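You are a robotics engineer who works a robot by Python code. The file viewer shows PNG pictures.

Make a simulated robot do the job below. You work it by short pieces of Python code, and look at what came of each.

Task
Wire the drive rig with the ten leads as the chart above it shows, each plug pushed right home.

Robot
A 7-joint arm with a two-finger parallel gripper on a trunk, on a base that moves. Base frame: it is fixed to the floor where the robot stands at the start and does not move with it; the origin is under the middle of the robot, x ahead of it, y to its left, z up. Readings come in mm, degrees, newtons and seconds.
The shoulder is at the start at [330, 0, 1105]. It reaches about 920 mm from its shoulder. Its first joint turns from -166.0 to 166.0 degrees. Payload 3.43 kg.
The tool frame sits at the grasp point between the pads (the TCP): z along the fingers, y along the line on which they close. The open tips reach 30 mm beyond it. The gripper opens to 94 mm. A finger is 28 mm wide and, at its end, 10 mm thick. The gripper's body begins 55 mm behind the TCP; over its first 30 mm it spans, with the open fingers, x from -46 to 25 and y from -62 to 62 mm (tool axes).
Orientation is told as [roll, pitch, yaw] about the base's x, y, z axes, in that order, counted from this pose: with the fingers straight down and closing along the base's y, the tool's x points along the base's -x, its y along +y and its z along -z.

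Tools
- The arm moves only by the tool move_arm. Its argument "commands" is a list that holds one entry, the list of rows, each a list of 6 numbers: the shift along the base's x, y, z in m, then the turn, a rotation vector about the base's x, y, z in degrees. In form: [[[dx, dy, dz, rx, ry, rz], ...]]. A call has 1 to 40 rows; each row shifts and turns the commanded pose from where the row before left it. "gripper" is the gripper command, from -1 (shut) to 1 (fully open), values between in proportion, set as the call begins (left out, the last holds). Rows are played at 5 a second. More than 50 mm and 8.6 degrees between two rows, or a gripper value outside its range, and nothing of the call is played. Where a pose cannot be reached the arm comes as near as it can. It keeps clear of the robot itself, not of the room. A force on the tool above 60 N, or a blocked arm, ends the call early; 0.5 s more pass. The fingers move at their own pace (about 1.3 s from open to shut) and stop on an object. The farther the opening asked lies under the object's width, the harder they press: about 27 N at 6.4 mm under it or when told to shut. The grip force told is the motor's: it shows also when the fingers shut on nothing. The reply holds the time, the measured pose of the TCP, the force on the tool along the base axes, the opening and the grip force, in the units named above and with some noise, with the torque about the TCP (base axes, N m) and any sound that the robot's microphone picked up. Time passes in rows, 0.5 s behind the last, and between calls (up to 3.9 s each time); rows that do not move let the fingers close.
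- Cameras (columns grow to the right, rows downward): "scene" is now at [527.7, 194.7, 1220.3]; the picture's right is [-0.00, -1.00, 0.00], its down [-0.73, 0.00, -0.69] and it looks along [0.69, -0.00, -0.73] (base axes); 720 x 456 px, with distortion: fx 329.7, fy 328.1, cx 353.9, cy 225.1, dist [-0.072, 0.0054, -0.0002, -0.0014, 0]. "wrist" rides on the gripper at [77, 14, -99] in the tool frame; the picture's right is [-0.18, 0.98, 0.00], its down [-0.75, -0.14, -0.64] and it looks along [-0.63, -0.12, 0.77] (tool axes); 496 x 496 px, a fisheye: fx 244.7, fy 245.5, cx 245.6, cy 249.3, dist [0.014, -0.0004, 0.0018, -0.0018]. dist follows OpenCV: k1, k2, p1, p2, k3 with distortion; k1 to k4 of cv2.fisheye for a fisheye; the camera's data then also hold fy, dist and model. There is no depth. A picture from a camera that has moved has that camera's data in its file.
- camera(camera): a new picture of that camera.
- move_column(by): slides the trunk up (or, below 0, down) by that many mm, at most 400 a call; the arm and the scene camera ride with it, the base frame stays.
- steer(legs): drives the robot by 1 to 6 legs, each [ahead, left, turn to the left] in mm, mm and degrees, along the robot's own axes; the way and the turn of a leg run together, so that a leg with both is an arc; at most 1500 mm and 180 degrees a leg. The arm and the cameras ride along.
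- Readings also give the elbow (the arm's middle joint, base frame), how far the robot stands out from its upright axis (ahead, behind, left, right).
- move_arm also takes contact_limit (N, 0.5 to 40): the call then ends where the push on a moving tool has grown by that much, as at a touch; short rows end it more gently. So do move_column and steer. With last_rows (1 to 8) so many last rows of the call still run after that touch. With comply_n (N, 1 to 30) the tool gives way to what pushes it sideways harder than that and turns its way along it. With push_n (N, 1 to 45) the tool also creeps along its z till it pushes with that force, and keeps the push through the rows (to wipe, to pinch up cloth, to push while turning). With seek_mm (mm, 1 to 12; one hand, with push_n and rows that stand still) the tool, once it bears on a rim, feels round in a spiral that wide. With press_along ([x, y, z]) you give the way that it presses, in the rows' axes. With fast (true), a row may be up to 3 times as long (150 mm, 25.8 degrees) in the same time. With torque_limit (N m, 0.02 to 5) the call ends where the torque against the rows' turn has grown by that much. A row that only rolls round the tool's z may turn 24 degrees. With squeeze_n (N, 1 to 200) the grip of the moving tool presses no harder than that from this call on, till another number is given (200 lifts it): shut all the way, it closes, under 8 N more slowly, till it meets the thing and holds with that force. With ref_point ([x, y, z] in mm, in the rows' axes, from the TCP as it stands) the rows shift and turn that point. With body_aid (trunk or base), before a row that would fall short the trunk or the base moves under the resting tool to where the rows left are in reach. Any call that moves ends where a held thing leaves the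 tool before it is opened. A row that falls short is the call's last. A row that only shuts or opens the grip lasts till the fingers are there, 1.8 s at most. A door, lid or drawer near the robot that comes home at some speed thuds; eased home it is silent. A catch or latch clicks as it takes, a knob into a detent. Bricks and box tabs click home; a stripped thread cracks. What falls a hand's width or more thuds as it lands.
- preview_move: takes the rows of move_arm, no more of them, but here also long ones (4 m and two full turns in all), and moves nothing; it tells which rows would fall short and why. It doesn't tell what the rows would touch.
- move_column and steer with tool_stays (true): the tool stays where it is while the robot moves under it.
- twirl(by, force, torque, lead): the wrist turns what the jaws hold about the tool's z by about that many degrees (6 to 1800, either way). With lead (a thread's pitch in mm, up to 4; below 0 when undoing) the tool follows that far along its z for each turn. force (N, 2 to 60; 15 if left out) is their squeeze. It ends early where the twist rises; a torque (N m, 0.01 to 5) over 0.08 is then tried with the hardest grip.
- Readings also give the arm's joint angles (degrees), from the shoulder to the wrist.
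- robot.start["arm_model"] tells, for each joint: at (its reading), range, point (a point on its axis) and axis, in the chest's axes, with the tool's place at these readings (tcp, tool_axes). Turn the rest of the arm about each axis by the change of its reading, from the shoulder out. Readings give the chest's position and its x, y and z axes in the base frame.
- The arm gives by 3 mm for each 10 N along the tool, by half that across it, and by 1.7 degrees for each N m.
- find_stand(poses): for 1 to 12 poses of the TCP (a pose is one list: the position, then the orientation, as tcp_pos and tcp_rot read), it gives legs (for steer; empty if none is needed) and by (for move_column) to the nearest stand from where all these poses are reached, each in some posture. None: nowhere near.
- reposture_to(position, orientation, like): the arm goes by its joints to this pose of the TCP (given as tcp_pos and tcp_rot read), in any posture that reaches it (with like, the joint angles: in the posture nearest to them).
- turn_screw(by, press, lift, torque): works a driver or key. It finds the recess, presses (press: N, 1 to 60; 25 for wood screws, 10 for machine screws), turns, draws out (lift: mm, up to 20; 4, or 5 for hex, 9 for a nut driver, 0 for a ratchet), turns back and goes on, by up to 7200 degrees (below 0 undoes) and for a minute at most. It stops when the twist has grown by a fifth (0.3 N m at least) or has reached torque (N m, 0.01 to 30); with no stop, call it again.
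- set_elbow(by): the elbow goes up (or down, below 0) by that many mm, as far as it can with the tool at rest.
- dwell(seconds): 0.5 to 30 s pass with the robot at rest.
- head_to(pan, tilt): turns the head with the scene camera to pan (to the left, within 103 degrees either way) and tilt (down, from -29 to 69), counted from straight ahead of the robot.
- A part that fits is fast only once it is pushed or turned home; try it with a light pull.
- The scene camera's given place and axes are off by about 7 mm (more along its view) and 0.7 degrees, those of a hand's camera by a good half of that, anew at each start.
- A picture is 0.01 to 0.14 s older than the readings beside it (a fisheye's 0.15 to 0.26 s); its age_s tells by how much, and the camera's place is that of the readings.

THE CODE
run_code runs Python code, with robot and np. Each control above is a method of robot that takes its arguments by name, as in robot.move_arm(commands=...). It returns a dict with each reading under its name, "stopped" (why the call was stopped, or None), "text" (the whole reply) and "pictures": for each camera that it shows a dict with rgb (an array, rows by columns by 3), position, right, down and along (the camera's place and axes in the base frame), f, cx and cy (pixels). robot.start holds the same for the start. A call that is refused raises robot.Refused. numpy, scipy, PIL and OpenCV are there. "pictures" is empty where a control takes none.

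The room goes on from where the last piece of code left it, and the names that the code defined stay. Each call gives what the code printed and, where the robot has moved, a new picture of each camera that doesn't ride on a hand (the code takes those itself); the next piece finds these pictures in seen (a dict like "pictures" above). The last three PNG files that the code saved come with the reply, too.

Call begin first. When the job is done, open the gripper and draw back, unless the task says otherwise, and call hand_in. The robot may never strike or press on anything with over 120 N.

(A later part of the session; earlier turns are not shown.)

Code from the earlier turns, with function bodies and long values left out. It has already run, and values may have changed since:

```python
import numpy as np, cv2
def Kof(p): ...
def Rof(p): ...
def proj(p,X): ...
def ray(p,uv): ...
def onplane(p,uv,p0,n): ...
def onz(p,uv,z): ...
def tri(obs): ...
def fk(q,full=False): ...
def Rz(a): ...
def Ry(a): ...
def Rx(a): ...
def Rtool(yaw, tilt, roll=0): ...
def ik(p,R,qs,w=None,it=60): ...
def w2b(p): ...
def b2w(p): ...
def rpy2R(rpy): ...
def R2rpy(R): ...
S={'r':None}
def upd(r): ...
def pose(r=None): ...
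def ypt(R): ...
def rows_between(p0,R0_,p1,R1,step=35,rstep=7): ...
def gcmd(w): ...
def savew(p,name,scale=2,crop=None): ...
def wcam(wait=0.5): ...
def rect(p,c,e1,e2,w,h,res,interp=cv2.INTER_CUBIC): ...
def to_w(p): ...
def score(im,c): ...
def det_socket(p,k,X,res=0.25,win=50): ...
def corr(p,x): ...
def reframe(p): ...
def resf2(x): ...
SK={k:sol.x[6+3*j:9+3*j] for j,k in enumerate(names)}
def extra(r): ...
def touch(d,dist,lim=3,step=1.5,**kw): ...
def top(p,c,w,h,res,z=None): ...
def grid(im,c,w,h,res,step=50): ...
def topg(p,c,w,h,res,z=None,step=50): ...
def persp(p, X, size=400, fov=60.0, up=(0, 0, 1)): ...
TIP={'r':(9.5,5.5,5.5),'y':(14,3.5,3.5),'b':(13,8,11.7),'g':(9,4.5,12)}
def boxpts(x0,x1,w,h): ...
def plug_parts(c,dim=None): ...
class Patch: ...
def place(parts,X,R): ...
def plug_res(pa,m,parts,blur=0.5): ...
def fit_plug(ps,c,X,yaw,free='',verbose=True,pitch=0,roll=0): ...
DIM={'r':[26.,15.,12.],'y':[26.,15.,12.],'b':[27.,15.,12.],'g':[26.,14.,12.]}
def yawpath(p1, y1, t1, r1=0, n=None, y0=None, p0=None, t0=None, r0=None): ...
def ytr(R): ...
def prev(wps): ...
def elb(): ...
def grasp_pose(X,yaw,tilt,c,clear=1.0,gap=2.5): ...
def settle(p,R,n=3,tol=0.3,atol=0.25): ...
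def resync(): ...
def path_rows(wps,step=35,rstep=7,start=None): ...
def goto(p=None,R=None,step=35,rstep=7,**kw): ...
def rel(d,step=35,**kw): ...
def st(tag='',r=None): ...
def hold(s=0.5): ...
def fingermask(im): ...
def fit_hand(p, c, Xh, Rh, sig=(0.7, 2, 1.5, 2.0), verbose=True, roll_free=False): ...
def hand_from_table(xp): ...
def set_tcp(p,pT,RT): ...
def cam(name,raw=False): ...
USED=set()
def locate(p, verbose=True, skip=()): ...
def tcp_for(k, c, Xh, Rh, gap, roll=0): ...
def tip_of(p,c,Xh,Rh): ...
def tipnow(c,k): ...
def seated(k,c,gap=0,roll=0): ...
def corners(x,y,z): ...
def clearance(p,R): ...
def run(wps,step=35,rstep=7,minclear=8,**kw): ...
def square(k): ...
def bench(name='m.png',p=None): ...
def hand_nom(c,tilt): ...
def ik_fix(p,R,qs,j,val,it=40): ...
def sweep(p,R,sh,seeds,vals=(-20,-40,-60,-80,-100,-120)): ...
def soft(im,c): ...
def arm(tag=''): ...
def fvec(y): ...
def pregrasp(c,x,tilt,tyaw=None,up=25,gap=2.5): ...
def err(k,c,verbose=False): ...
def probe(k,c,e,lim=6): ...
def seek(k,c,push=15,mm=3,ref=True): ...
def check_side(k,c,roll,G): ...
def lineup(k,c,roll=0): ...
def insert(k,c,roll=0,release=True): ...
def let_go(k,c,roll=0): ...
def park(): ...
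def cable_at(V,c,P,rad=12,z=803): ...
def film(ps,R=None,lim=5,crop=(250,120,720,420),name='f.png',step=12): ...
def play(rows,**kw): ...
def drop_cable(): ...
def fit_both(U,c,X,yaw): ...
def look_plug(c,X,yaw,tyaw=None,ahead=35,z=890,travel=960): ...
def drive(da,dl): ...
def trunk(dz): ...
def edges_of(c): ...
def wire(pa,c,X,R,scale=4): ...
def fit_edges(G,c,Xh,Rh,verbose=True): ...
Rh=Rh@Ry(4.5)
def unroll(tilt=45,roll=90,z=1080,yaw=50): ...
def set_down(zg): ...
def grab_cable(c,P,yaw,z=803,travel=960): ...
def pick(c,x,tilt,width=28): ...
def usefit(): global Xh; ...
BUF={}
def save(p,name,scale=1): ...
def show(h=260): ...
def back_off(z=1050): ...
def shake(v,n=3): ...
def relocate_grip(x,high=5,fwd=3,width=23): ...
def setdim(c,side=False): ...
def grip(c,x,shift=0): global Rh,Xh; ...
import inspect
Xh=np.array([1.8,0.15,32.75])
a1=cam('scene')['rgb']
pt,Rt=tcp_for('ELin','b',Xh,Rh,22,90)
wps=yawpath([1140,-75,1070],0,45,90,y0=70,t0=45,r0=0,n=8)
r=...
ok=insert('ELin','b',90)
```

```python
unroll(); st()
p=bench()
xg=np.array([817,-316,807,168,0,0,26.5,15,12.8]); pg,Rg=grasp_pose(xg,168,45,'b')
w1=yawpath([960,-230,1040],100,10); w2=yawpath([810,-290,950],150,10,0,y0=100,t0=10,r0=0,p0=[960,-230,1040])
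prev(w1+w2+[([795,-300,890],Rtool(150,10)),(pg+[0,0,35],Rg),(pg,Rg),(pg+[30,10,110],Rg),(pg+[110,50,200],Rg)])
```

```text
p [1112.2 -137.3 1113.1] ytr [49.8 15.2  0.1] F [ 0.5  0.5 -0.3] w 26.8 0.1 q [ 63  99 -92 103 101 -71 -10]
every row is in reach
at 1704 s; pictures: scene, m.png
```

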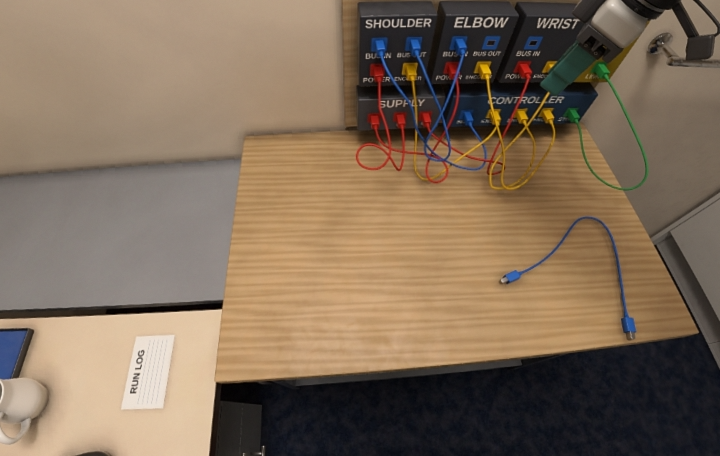

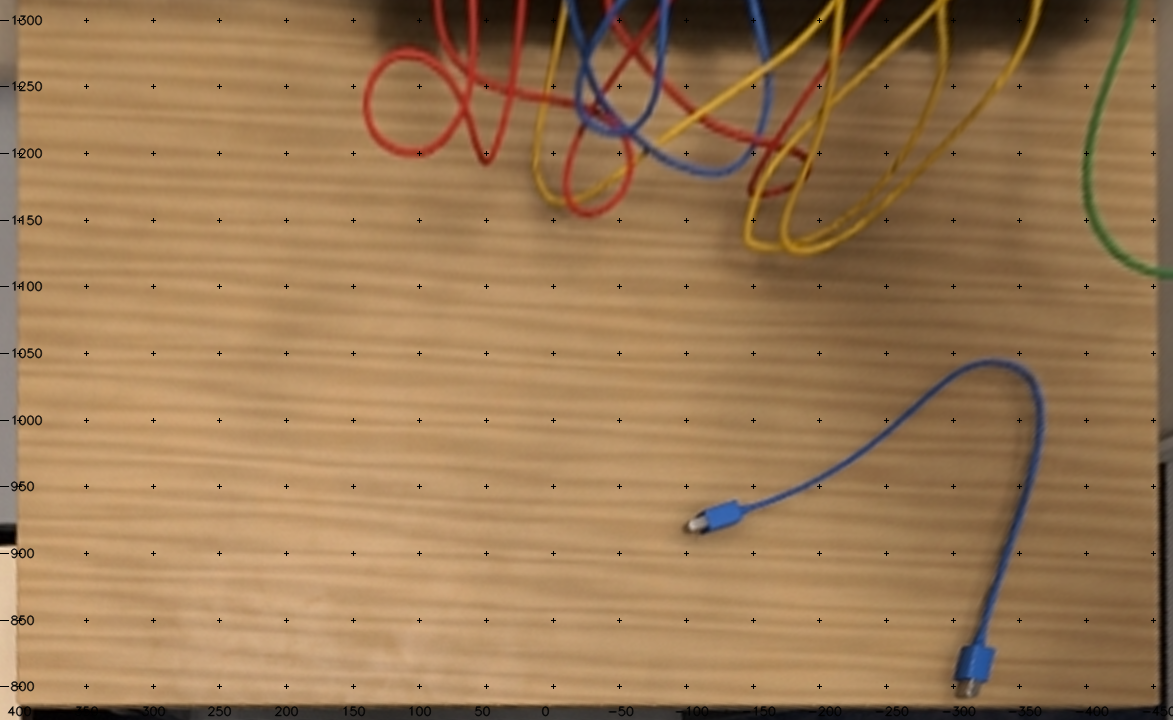

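```python
run(w1); st(); run(w2); st(); arm()
BUF.clear()
x=look_plug('b',(817,-316),168,tyaw=150,ahead=28,travel=940); st(); arm(); print(x, DIM['b'],TIP['b'])
savew(S['U'],'w.png',1.5); show()
```

```text
p [ 960.4 -229.4 1037.9] ytr [100.1  10.1  -0.2] F [-0.6  0.2 -0.6] w 26.8 0.1 q [ 84  94 -96 118 100 -78 -67]
 p [ 810.2 -290.8  950.3] ytr [150.2  10.1  -0.1] F [-0.  -0.9 -0.4] w 26.8 0.0 q [ 102   90 -111  129   85  -79 -122]
 elbow [ 523. -378. 1265.] fore end [ 812. -252. 1163.] wrist [ 841. -309. 1154.] chest [ 556.   -7. 1279.]
flat [ 819.1 -315.   807.   165.4] 0.159 side [ 819.6 -315.3  808.1  165.6] 0.218
 p [ 794.9 -300.8  890.2] ytr [150.2  10.1   0.3] F [ 0.1 -0.   0. ] w 28.9 0.0 q [ 103   87 -118  126   78  -75 -124]
 elbow [ 514. -376. 1231.] fore end [ 797. -262. 1102.] wrist [ 825. -319. 1093.] chest [ 555.   -8. 1270.]
[ 819.14 -314.97  807.    165.36    0.      0.     26.5    15.     12.8 ] [26.5, 15.0, 12.8] (13, 8, 11.7)
at 1710 s; pictures: scene, w.png, show.png
```

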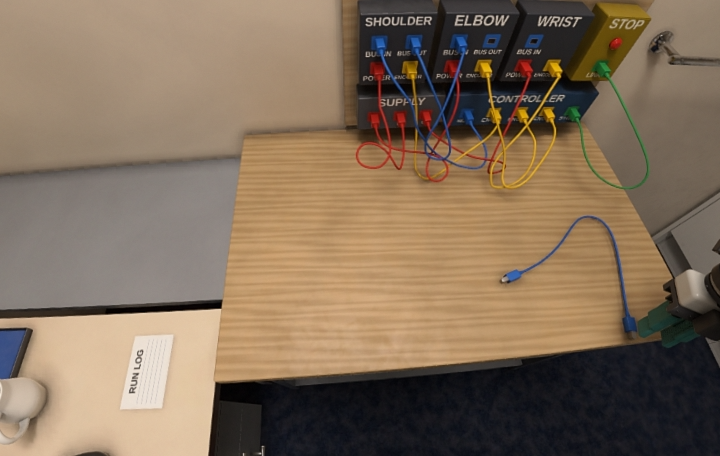

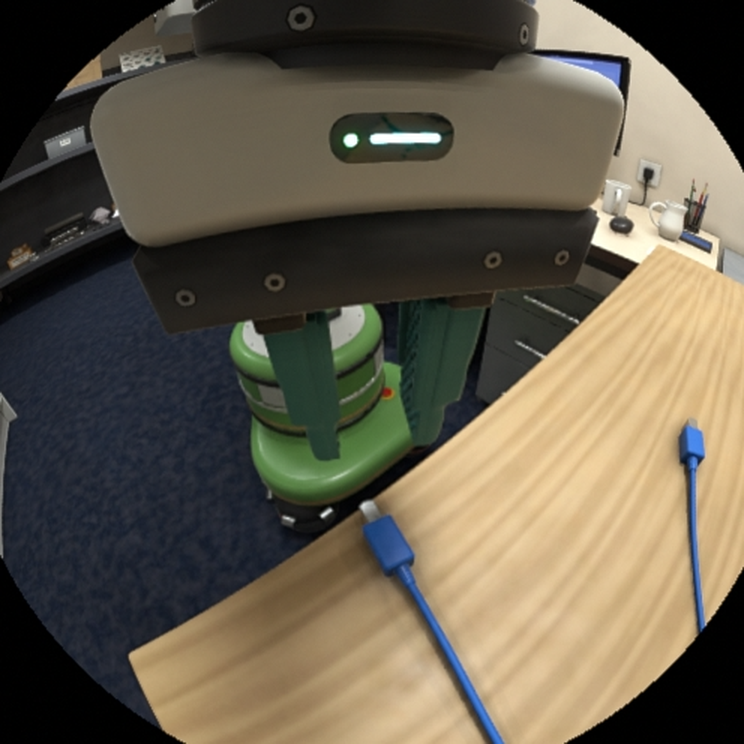

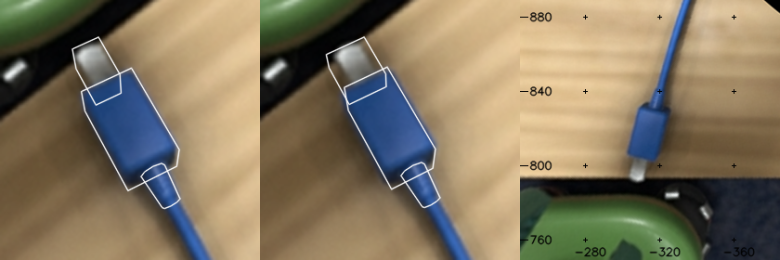

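```python
pg,Rg=grasp_pose(x,x[3],45,'b'); prev([(pg+[0,0,35],Rg),(pg,Rg)])
ok=pick('b',x,45,width=27); print(ok); show()
```

```text
every row is in reach
pre p [ 838.6 -318.5  857.5] ytr [165.5  45.1   0.1] F [ 0.1 -0.5  0. ] w 26.5 0.1 q [  75   81 -119   86  104 -100 -152]
 elbow [ 692. -346. 1193.] fore end [ 974. -295. 1026.] wrist [ 980. -356. 1005.] chest [ 556.   -7. 1270.]
clear [226.  26.]
b [ 819.  -315.4  807.   165.3    0.     0.    26.5   15.    12.8] rms 0.236
side shift 0.4
  >> stopped in row 10: touch
shut p [ 838.4 -320.   832.9] ytr [165.4  44.9   0.1] F [ 0.2 -0.   0.9] w 14.8 27.3 q [  74   78 -120   83  102  -99 -153]
from table [ 3.2   0.2  32.04]
hand fit d(along,side,up,pitch) [ 0.2 -0.5  0.8 -0. ] rms 0.045 Xh [ 2.5 -0.3 31.6]
hand fit d(along,side,up,pitch) [ 0.  -0.9  0.8  0. ] rms 0.017 Xh [ 2.6 -0.7 31.5]
Xh [ 2.85  0.15 31.81]
True
at 1722 s; pictures: scene, show.png
```

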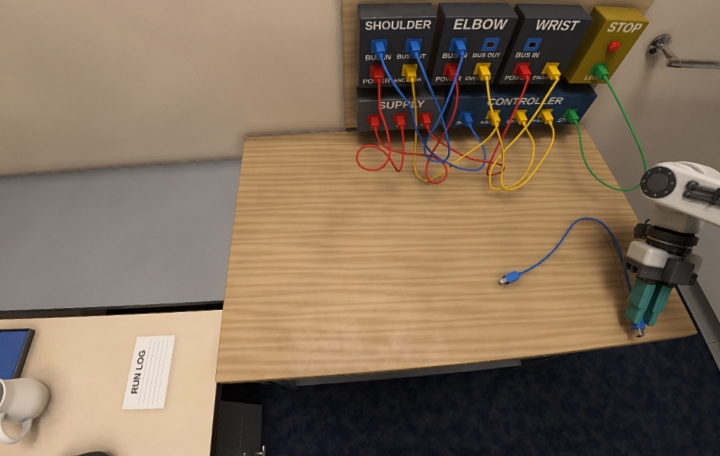

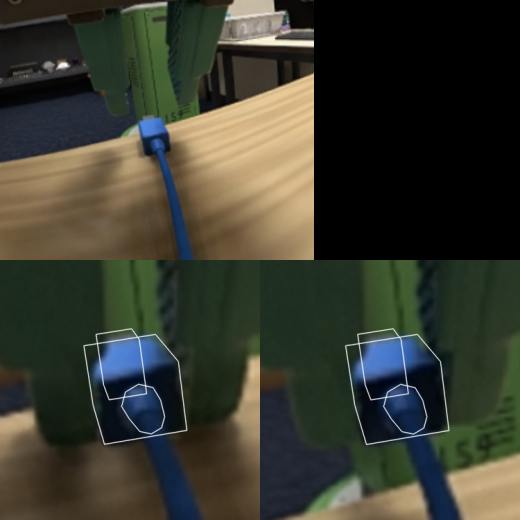

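```python
r=goto([855,-320,950],contact_limit=4); st()
r=goto([905,-300,1035],contact_limit=4); st(); a1=cam('scene')['rgb']
wps=yawpath([1010,-230,1055],90,45); prev(wps)
r=run(wps,contact_limit=4); st(); arm()
pt,Rt=tcp_for('ELout','b',Xh,Rh,22,90); print(pt)
wps=yawpath([1140,-135,1070],0,45,90,y0=90,t0=45,r0=0,n=8); prev(wps+[(pt,Rt),(pt+[36,0,0],Rt),(pt+[12,-52,60],Rt)])
save(a1,'f.png',1)
```

```text
p [ 855.7 -319.9  949.1] ytr [165.4  44.9   0.1] F [ 0.8  0.4 -0.5] w 14.8 27.2 q [  75   90 -115   92  113 -104 -150]
 p [ 905.2 -301.1 1038.5] ytr [165.4  44.9   0.1] F [-0.4 -0.7 -0.5] w 14.8 27.4 q [  69   98 -111   88  123 -109 -148]
every row is in reach
 p [1011.5 -230.1 1053.3] ytr [90.  45.1 -0.1] F [-0.6  0.8  0.2] w 14.8 27.1 q [  77   96 -101   87  143  -75  -90]
 elbow [ 685. -355. 1300.] fore end [1010. -330. 1243.] wrist [1010. -375. 1198.] chest [ 555.   -7. 1267.]
[1206.32 -123.23 1050.78]
every row is in reach
at 1736 s; pictures: scene, f.png
```

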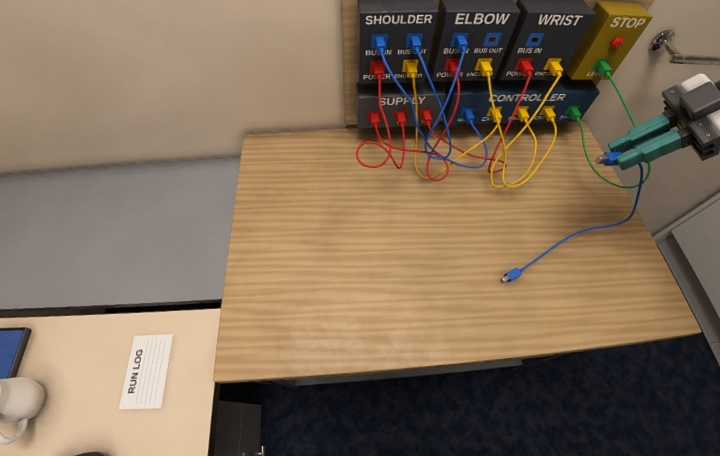

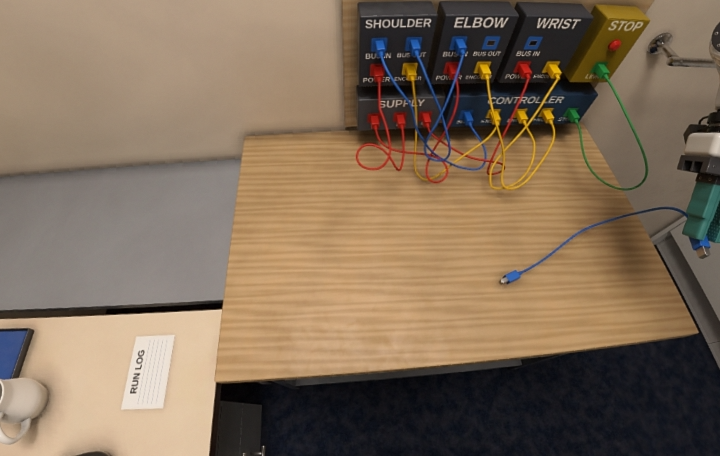

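```python
r=run(wps[:4],rstep=6,contact_limit=4); st()
if not r['stopped']:
    r=run(wps[4:],rstep=6,contact_limit=4); st(); arm()
if not r['stopped']:
    r=goto(pt-[15,0,0],Rt,step=10,contact_limit=4); st()
    G=wcam(); savew(G,'w.png',1.5)
    pT,RT=G['tcp']; save(wire(Patch(G,pT+RT@Xh,36,120),'b',pT+RT@Xh,RT@Rh,3),'e.png')
```

```text
p [1075.  -183.5 1060.2] ytr [44.9 44.7 44.9] F [-0.6 -0.3 -0.4] w 14.8 26.7 q [ 73  85 -90  81 143 -73 -26]
 p [1139.1 -138.4 1071. ] ytr [45.  90.  89.9] F [-0.5 -0.2 -1. ] w 14.9 26.9 q [ 80  63 -84  98 139 -30  17]
 elbow [ 657. -327. 1100.] fore end [ 981. -269. 1133.] wrist [ 994. -282. 1071.] chest [ 555.   -7. 1263.]
 p [1191.7 -122.5 1049.1] ytr [45.1 90.  89.8] F [-0.1 -0.1  0.9] w 14.9 26.6 q [ 70  60 -79  86 137 -33  15]
at 1747 s; pictures: scene, w.png, e.png
```

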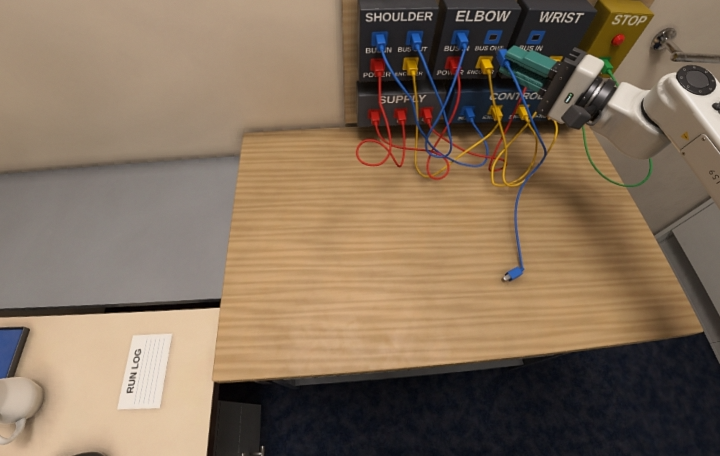

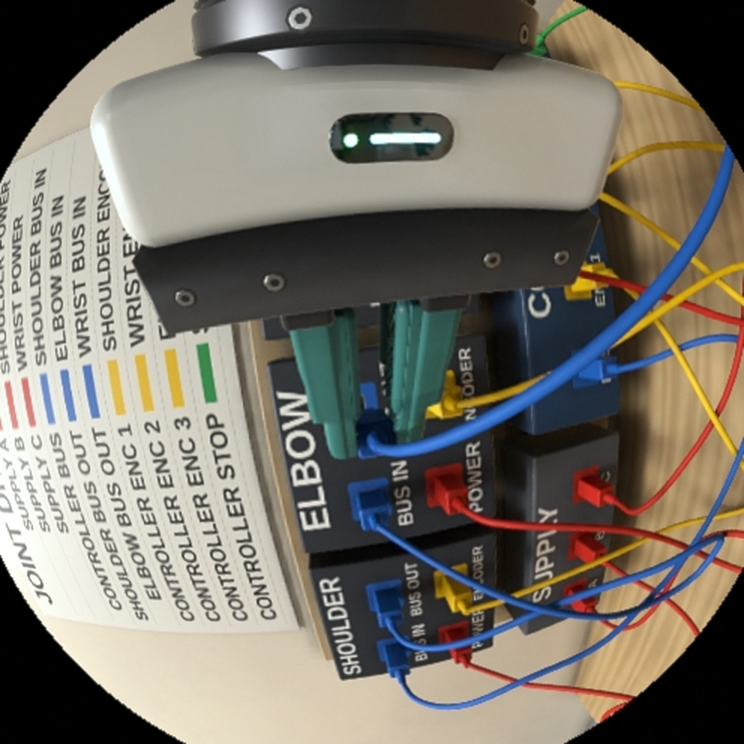

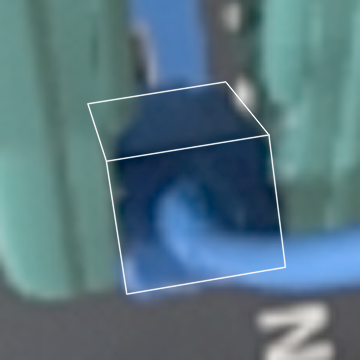

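```python
BUF.clear(); ok=insert('ELout','b',90); print(ok); show()
```

```text
at 22 p [1207.7 -125.3 1050.7] ytr [ 198.6 -116.6   89.8] F [ 0.5  0.4 -0.4] w 14.9 26.7 q [ 67  59 -76  82 137 -36  13]
 elbow [ 724. -286. 1090.] fore end [1053. -259. 1114.] wrist [1064. -269. 1051.] chest [ 556.   -7. 1271.]
no sockets seen
  tip err [-20.4  -0.9   0.2] axis yaw,pitch [ 0.1 -0.2] F [-0.1  0.3 -0.5]
no sockets seen
  tip err [-12.9  -0.5  -1. ] axis yaw,pitch [ 0.1 -0.1] F [-0.3 -0.1 -0.1]
no sockets seen
  tip err [-8.3  0.7  0.6] axis yaw,pitch [ 0.1 -0.1] F [ 0.2 -0.3 -0.3]
no sockets seen
  tip err [-7.3 -1.2 -0.6] axis yaw,pitch [-0.  -0.1] F [-0.1  0.3 -0.2]
no sockets seen
  tip err [-7.5  1.1  0.4] axis yaw,pitch [ 0.  -0.2] F [-0.2  0.2 -0.4]
  >> stopped in row 16: touch
no sockets seen
  tip err [ 2.5 -0.4  2.1] axis yaw,pitch [-0.3 -0.1] F [ 1.4 -2.1  1. ]
  >> the tool went since the first touch: [9.6, 0.4, 1.0] | heard: snap | stopped in row 5: it sank and bears again, or is held from two sides; the commanded pose is now the measured one
no sockets seen
  tip err [10.8  0.7  2.4] axis yaw,pitch [ 2.6 -0.8] F [-1.9 -0.6  1.2]
RESULT ELout snap True depth 10.8 width 14.8
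no sockets seen
True
at 1764 s; pictures: scene, show.png
```

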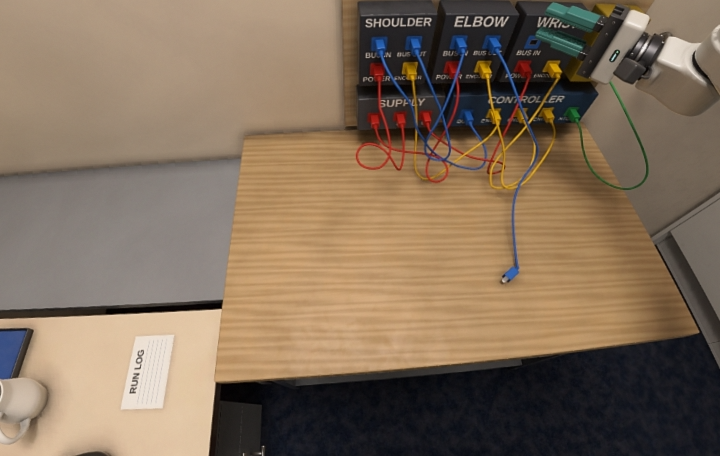

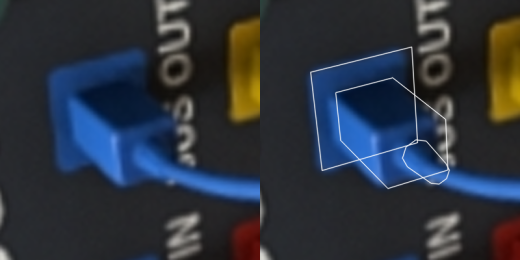

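```python
unroll(); st()
p=bench()
wps=yawpath([960,-130,1050],100,10); prev(wps); run(wps); st()
BUF.clear()
x=look_plug('b',(932,-125),130,ahead=30,travel=950); st(); arm(); print(x, DIM['b'],TIP['b'])
savew(S['U'],'w.png',1.5); show()
```

```text
p [1109.6 -198.2 1115.7] ytr [50.2 15.2  0. ] F [-0.6 -0.1  0.3] w 26.7 0.1 q [ 67  94 -86  97 100 -79 -18]
every row is in reach
 p [ 959.9 -130.9 1048.1] ytr [99.9  9.8 -0.2] F [ 0.3 -0.1  0.2] w 26.7 0.0 q [ 78  89 -92 127  95 -82 -49]
flat [ 932.5 -123.3  807.   124.8] 0.201 side [ 932.9 -123.8  808.1  126.4] 0.33
 p [ 910.8 -100.5  890.8] ytr [130.    9.9   0.1] F [ 0.3  0.1 -0.2] w 28.7 0.0 q [  77   76 -114  127   74  -78  -75]
 elbow [ 678. -343. 1175.] fore end [ 881.  -92. 1104.] wrist [ 934. -128. 1093.] chest [ 555.   -7. 1278.]
[ 932.52 -123.29  807.    124.81    0.      0.     26.5    15.     12.8 ] [26.5, 15.0, 12.8] (13, 8, 11.7)
at 1776 s; pictures: scene, m.png, w.png, show.png
```

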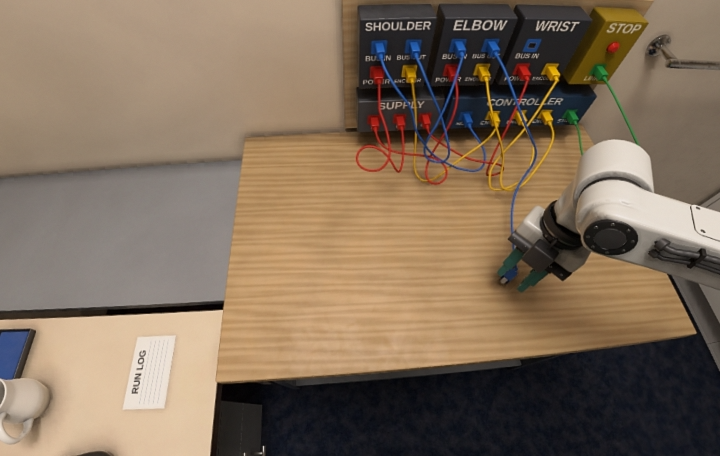

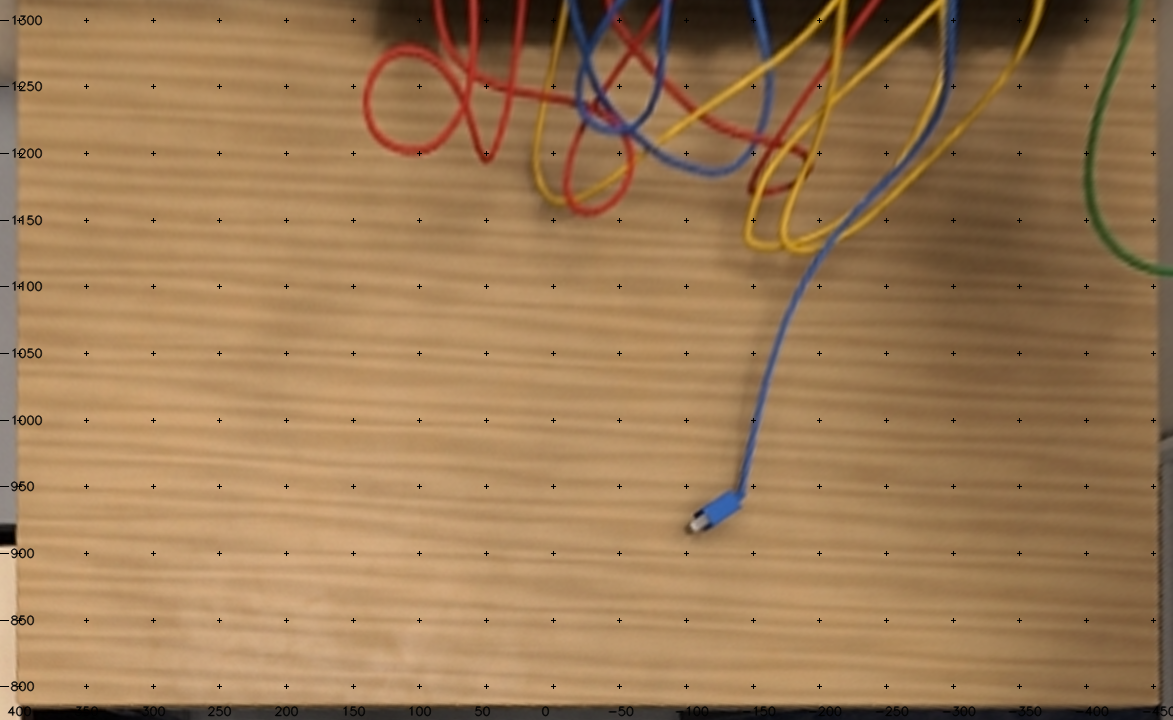

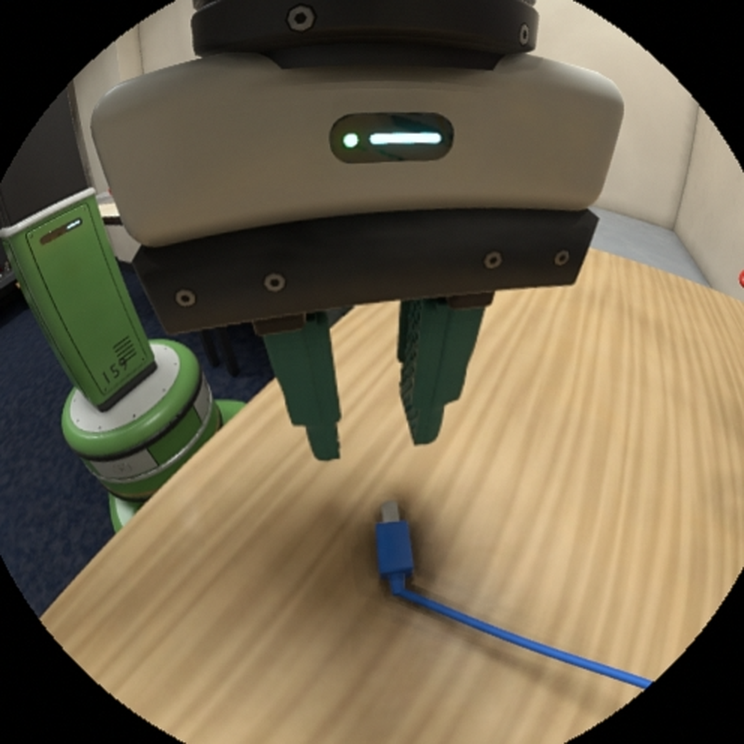

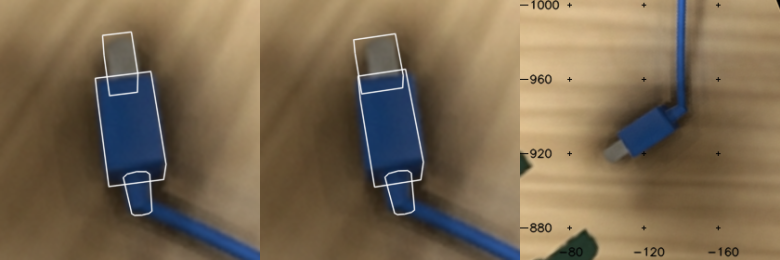

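```python
pg,Rg=grasp_pose(x,x[3],45,'b'); prev([(pg+[0,0,35],Rg),(pg,Rg)])
ok=pick('b',x,45,width=27); print(ok); show()
```

```text
every row is in reach
pre p [ 945.3 -140.5  858.2] ytr [124.7  45.   -0.1] F [0.  0.  0.1] w 26.9 0.1 q [  70   68 -103   88  112  -88 -107]
 elbow [ 713. -312. 1134.] fore end [1018. -213. 1047.] wrist [1028. -260. 1003.] chest [ 555.   -7. 1279.]
clear [178.  26.]
b [ 933.9 -124.5  807.   123.9    0.     0.    26.5   15.    12.8] rms 0.173
side shift -0.4
  >> stopped in row 10: touch
shut p [ 944.9 -139.9  831.2] ytr [124.7  45.   -0.1] F [-0.2  0.2  0.1] w 14.7 27.2 q [  69   66 -104   84  110  -88 -109]
from table [ 2.55  0.2  32.52]
hand fit d(along,side,up,pitch) [-0.6 -1.5  0.2 -0.6] rms 0.204 Xh [ 2.8 -1.3 32. ]
hand fit d(along,side,up,pitch) [-0.4 -1.7  0.3 -0.9] rms 0.196 Xh [ 2.6 -1.5 32. ]
Xh [ 2.67  0.15 32.27]
True
at 1788 s; pictures: scene, show.png
```

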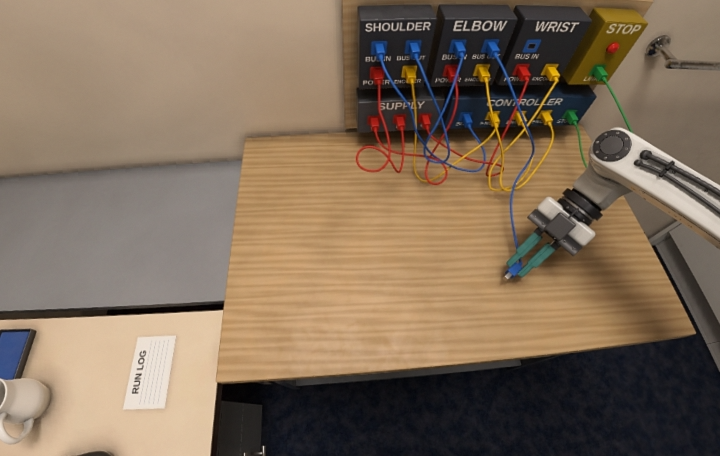

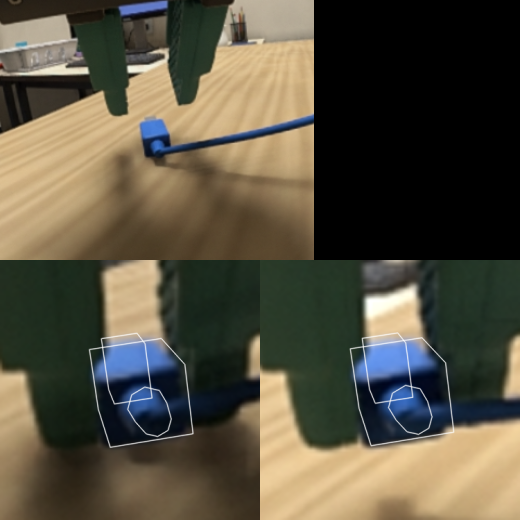

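```python
r=goto([965,-140,940],contact_limit=4); st()
r=goto([990,-140,1035],contact_limit=4); st(); a1=cam('scene')['rgb']
r=run(yawpath([1040,-160,1060],70,45),contact_limit=4); st(); arm()
print({k:v for k,v in S['r'].items() if 'stand' in k or 'robot' in k})
drive(0,-70); st(); arm()
pt,Rt=tcp_for('WRin','b',Xh,Rh,22,90); print(pt)
wps=yawpath([1140,-210,1070],0,45,90,y0=70,t0=45,r0=0,n=8); prev(wps+[(pt,Rt),(pt+[36,0,0],Rt),(pt+[12,-52,60],Rt)])
save(a1,'f.png',1)
```

```text
p [ 963.1 -142.1  938.4] ytr [124.8  45.   -0.1] F [-0.2  0.4 -0.6] w 14.7 27.1 q [  70   74  -97   92  118  -92 -101]
 p [ 990.5 -140.5 1036.1] ytr [124.7  44.9  -0.1] F [-0.2  0.7 -0.6] w 14.7 27.2 q [ 67  81 -89  91 126 -97 -96]
 p [1041.2 -160.  1060.7] ytr [70.  45.   0.3] F [-0.8 -0.4 -0.1] w 14.7 26.9 q [ 81  84 -91 106 118 -60 -53]
 elbow [ 656. -363. 1241.] fore end [ 967. -249. 1241.] wrist [ 991. -297. 1205.] chest [ 555.   -7. 1280.]
{'robot x, y, heading': [220.8, 37.9, 15.5], 'stands out': [849.0, 450.0, 348.0, 430.0]}
drive None [ 555.  -77. 1283.]
 p [1041.5 -158.6 1059.1] ytr [70.2 45.2  0.3] F [ 0.4 -0.4  0.7] w 14.7 27.5 q [ 78  86 -94 115 113 -51 -42]
 elbow [ 678. -427. 1252.] fore end [ 958. -250. 1236.] wrist [ 993. -295. 1205.] chest [ 555.  -77. 1283.]
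[1205.82 -203.37 1051.03]
every row is in reach
at 1801 s; pictures: scene, f.png
```

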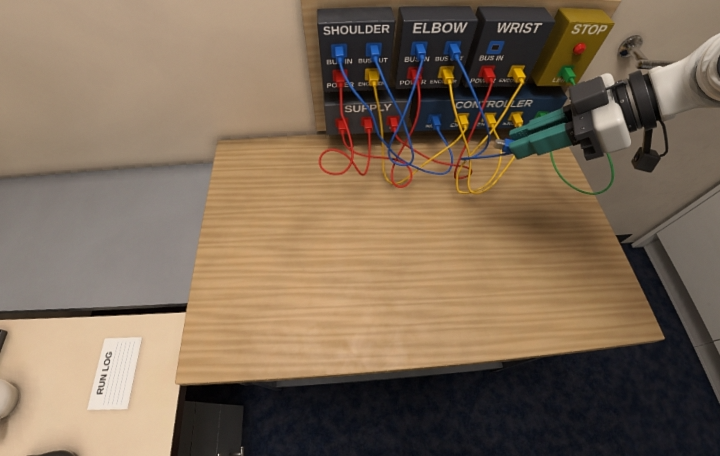

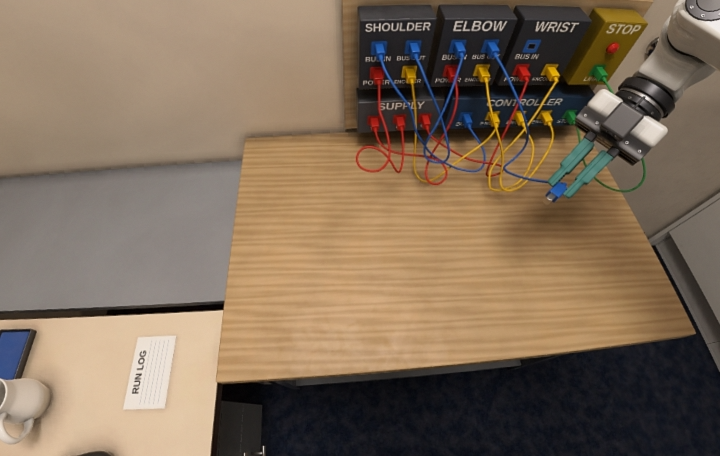

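```python
r=run(wps,rstep=6,contact_limit=4); st(); arm()
if not r['stopped']:
    r=goto(pt-[15,0,0],Rt,step=10,contact_limit=4); st()
    G=wcam(); savew(G,'w.png',1.5)
    pT,RT=G['tcp']; save(wire(Patch(G,pT+RT@Xh,36,120),'b',pT+RT@Xh,RT@Rh,3),'e.png')
    print(clearance(pt+[35,0,0],Rt))
```

```text
p [1141.4 -208.7 1069.5] ytr [-90.1 -45.   89.6] F [ 0.2 -1.1 -0.2] w 14.7 27.2 q [ 80  61 -84  96 138 -32  16]
 elbow [ 657. -391. 1107.] fore end [ 984. -342. 1134.] wrist [ 996. -355. 1072.] chest [ 556.  -78. 1281.]
 p [1190.9 -202.7 1051. ] ytr [-90.1 -45.   89.6] F [-0.1  0.7 -0.1] w 14.7 27.0 q [ 70  59 -78  84 137 -36  13]
(np.float64(40.534713380458925), np.float64(180.4153092446902))
at 1810 s; pictures: scene, w.png, e.png
```

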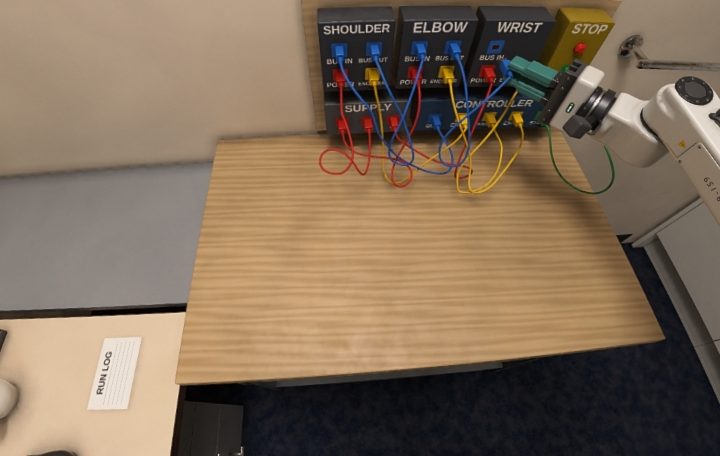

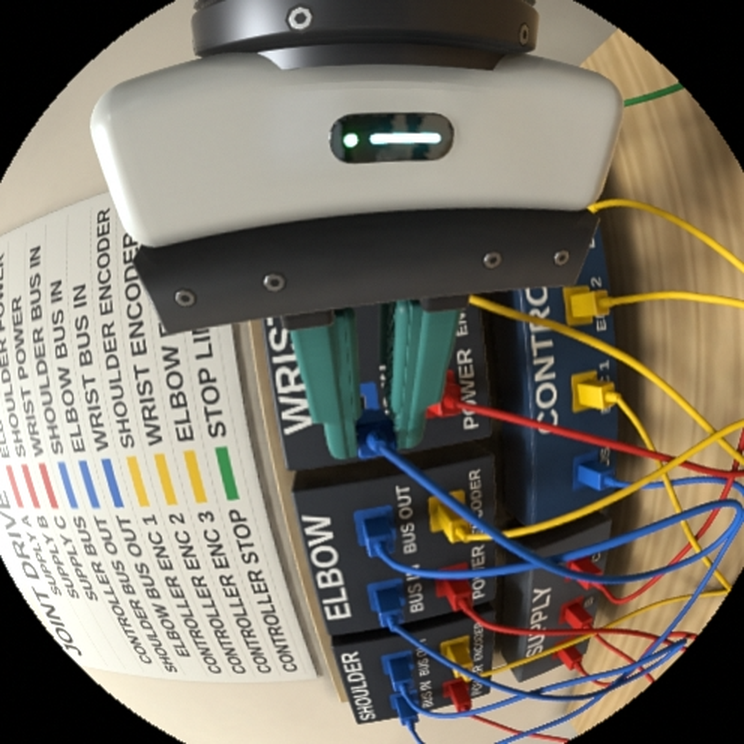

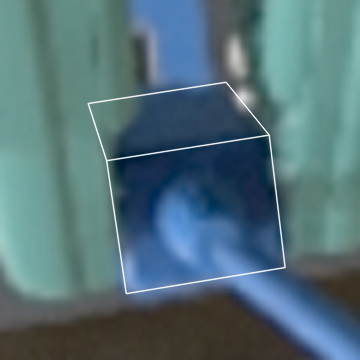

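```python
BUF.clear(); ok=insert('WRin','b',90,release=False); print(ok); st()
```

```text
at 22 p [1206.  -203.  1051.3] ytr [44.8 90.  89.9] F [ 0.1  0.4 -0.3] w 14.7 26.9 q [ 67  58 -75  80 137 -38  12]
 elbow [ 721. -354. 1094.] fore end [1052. -340. 1114.] wrist [1061. -349. 1051.] chest [ 556.  -78. 1281.]
no sockets seen
  tip err [-22.    0.2   0.7] axis yaw,pitch [-0.1  0.2] F [-0.2 -0.2  0.2]
no sockets seen
  tip err [-12.2   0.6   2.5] axis yaw,pitch [-0.1  0.2] F [ 0.1  0.1 -0. ]
no sockets seen
  tip err [-7.  -1.4  0.5] axis yaw,pitch [-0.1  0.2] F [ 0.1  0.1 -0.6]
no sockets seen
  tip err [-7.5  0.9 -1.1] axis yaw,pitch [-0.1  0.2] F [ 0.2  0.  -0. ]
no sockets seen
  tip err [-7.2  0.8 -0.6] axis yaw,pitch [-0.1  0.2] F [ 0.1 -0.2 -0.2]
  >> stopped in row 14: touch
no sockets seen
  tip err [-0.  -0.1 -0.2] axis yaw,pitch [0.  0.3] F [-2.  -0.1  1. ]
  >> the tool went since the first touch: [10.9, 2.9, 2.4] | heard: snap | stopped in row 5: it sank and bears again, or is held from two sides; the commanded pose is now the measured one
no sockets seen
  tip err [12.3  1.3  1.3] axis yaw,pitch [ 0.5 -0.4] F [-1.9  0.3  1.2]
RESULT WRin snap True depth 12.3 width 14.8
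True
 p [1239.9 -202.4 1052.9] ytr [-36.3   8.1  89.3] F [-1.9  0.3  1.2] w 14.8 26.9 q [ 60  60 -70  70 137 -42   9]
at 1824 s; pictures: scene, w.png
```

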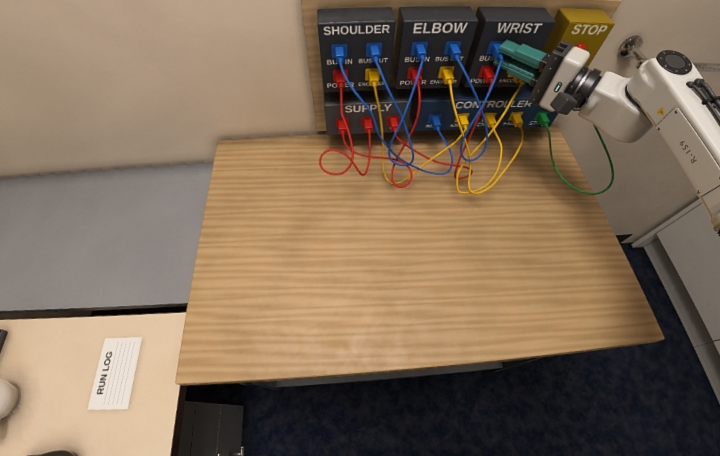

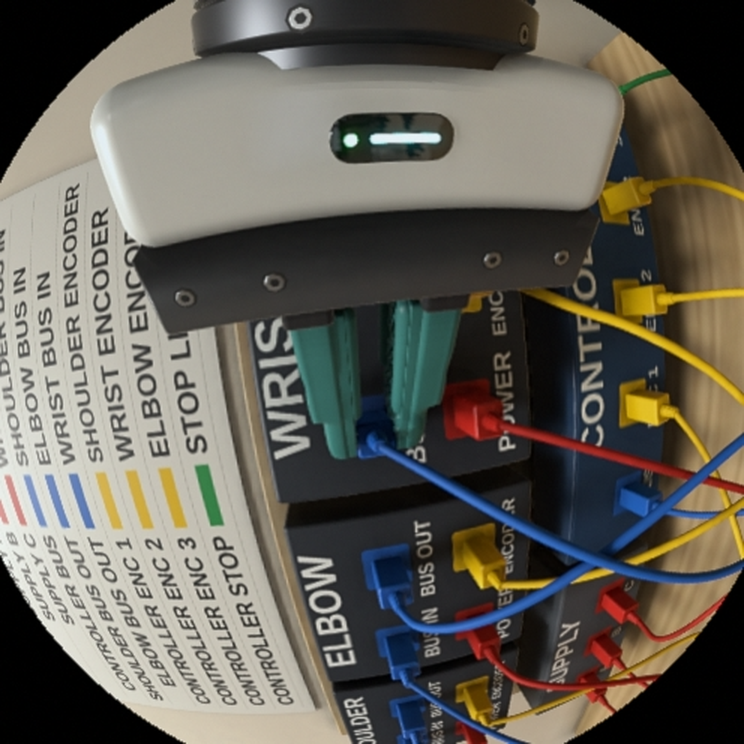

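```python
play([[0]*6]*2,gripper=gcmd(27)); USED.add('WRin')
r=rel([-18,-34,0],step=10,contact_limit=4); st()
r=rel([-10,-8,62],contact_limit=4); st()
G=wcam(); BUF.clear(); save(check_side('WRin','b',90,G),'chk.png'); show(); savew(G,'w.png',1.5)
```

```text
p [1221.7 -237.8 1051.9] ytr [-36.4   8.1  89.3] F [ 0.7 -0.1 -0.7] w 27.1 0.2 q [ 63  59 -69  70 137 -46   9]
 p [1212.5 -245.3 1115.8] ytr [-36.3   8.1  89.3] F [ 1.1 -0.3 -0.6] w 27.1 0.0 q [ 68  65 -72  78 138 -42  17]
at 1830 s; pictures: scene, show.png, w.png
```

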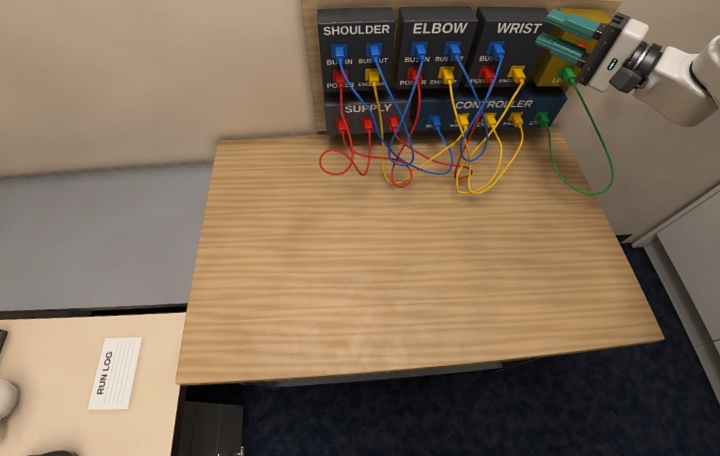

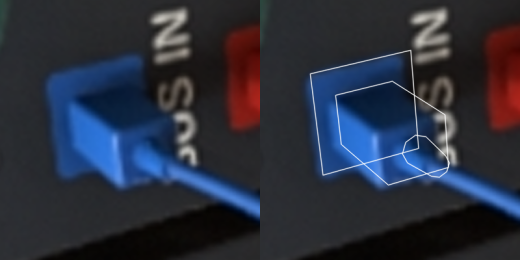

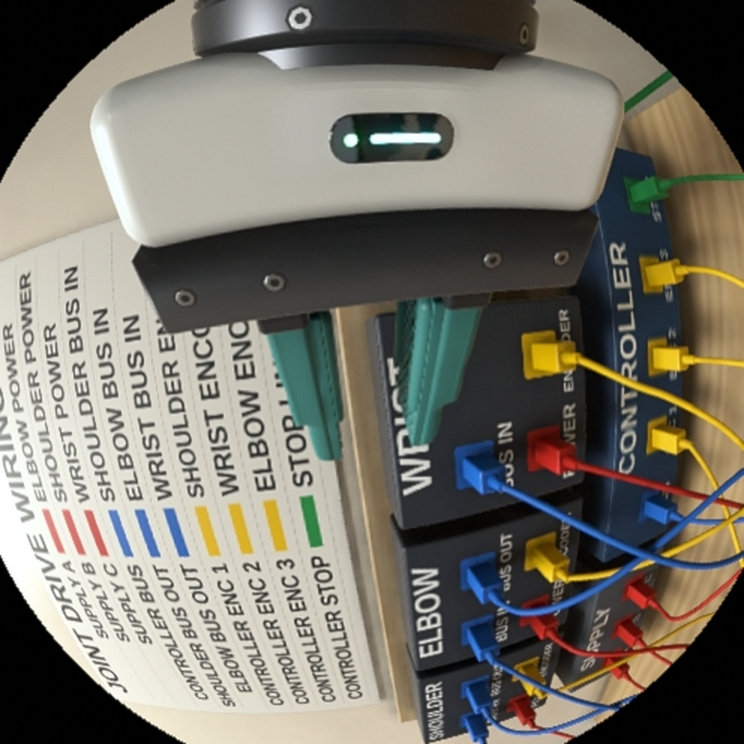

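```python
unroll(); st()
run(yawpath([1130,-280,1120],0,25)); 
views=[]
for l in (-300,-200,-100,0,90):
    r=goto([1205,l,1115],Rtool(0,20),contact_limit=4); hold(); st()
    if r['stopped']: break
    views.append(wcam())
goto([1130,0,1130],Rtool(0,25))
print(list(SK.keys()))
save(np.vstack([np.hstack([v['rgb'][::-1,::-1] if False else v['rgb'] for v in views[:3]]),np.hstack([v['rgb'] for v in views[3:]]+[np.zeros_like(views[0]['rgb'])])]),'v.png',1)
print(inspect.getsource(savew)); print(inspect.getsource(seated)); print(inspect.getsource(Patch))
```

```text
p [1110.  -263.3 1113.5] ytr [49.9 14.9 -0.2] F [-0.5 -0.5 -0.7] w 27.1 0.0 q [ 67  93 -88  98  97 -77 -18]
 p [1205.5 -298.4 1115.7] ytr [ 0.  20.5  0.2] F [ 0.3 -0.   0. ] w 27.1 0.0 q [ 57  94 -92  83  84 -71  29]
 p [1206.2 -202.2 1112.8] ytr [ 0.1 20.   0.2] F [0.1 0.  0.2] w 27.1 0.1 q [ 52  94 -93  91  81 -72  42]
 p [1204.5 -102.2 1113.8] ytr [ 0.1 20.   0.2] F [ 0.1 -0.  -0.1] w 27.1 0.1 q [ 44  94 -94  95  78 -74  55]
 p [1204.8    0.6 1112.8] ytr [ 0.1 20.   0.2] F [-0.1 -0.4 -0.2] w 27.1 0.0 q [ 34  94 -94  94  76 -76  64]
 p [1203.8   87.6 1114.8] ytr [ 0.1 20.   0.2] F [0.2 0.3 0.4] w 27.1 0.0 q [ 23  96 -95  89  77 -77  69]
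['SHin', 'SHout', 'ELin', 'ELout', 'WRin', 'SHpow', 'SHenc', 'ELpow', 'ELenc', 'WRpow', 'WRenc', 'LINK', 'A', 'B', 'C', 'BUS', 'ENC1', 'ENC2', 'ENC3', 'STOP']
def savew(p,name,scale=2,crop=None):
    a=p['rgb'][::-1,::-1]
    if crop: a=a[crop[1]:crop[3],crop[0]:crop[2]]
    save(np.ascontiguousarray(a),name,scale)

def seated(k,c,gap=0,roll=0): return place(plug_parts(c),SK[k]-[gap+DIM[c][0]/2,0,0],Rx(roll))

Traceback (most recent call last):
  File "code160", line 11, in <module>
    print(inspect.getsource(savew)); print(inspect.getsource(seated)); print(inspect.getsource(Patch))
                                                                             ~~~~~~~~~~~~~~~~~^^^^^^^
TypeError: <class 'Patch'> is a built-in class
at 1866 s; pictures: scene, v.png
```

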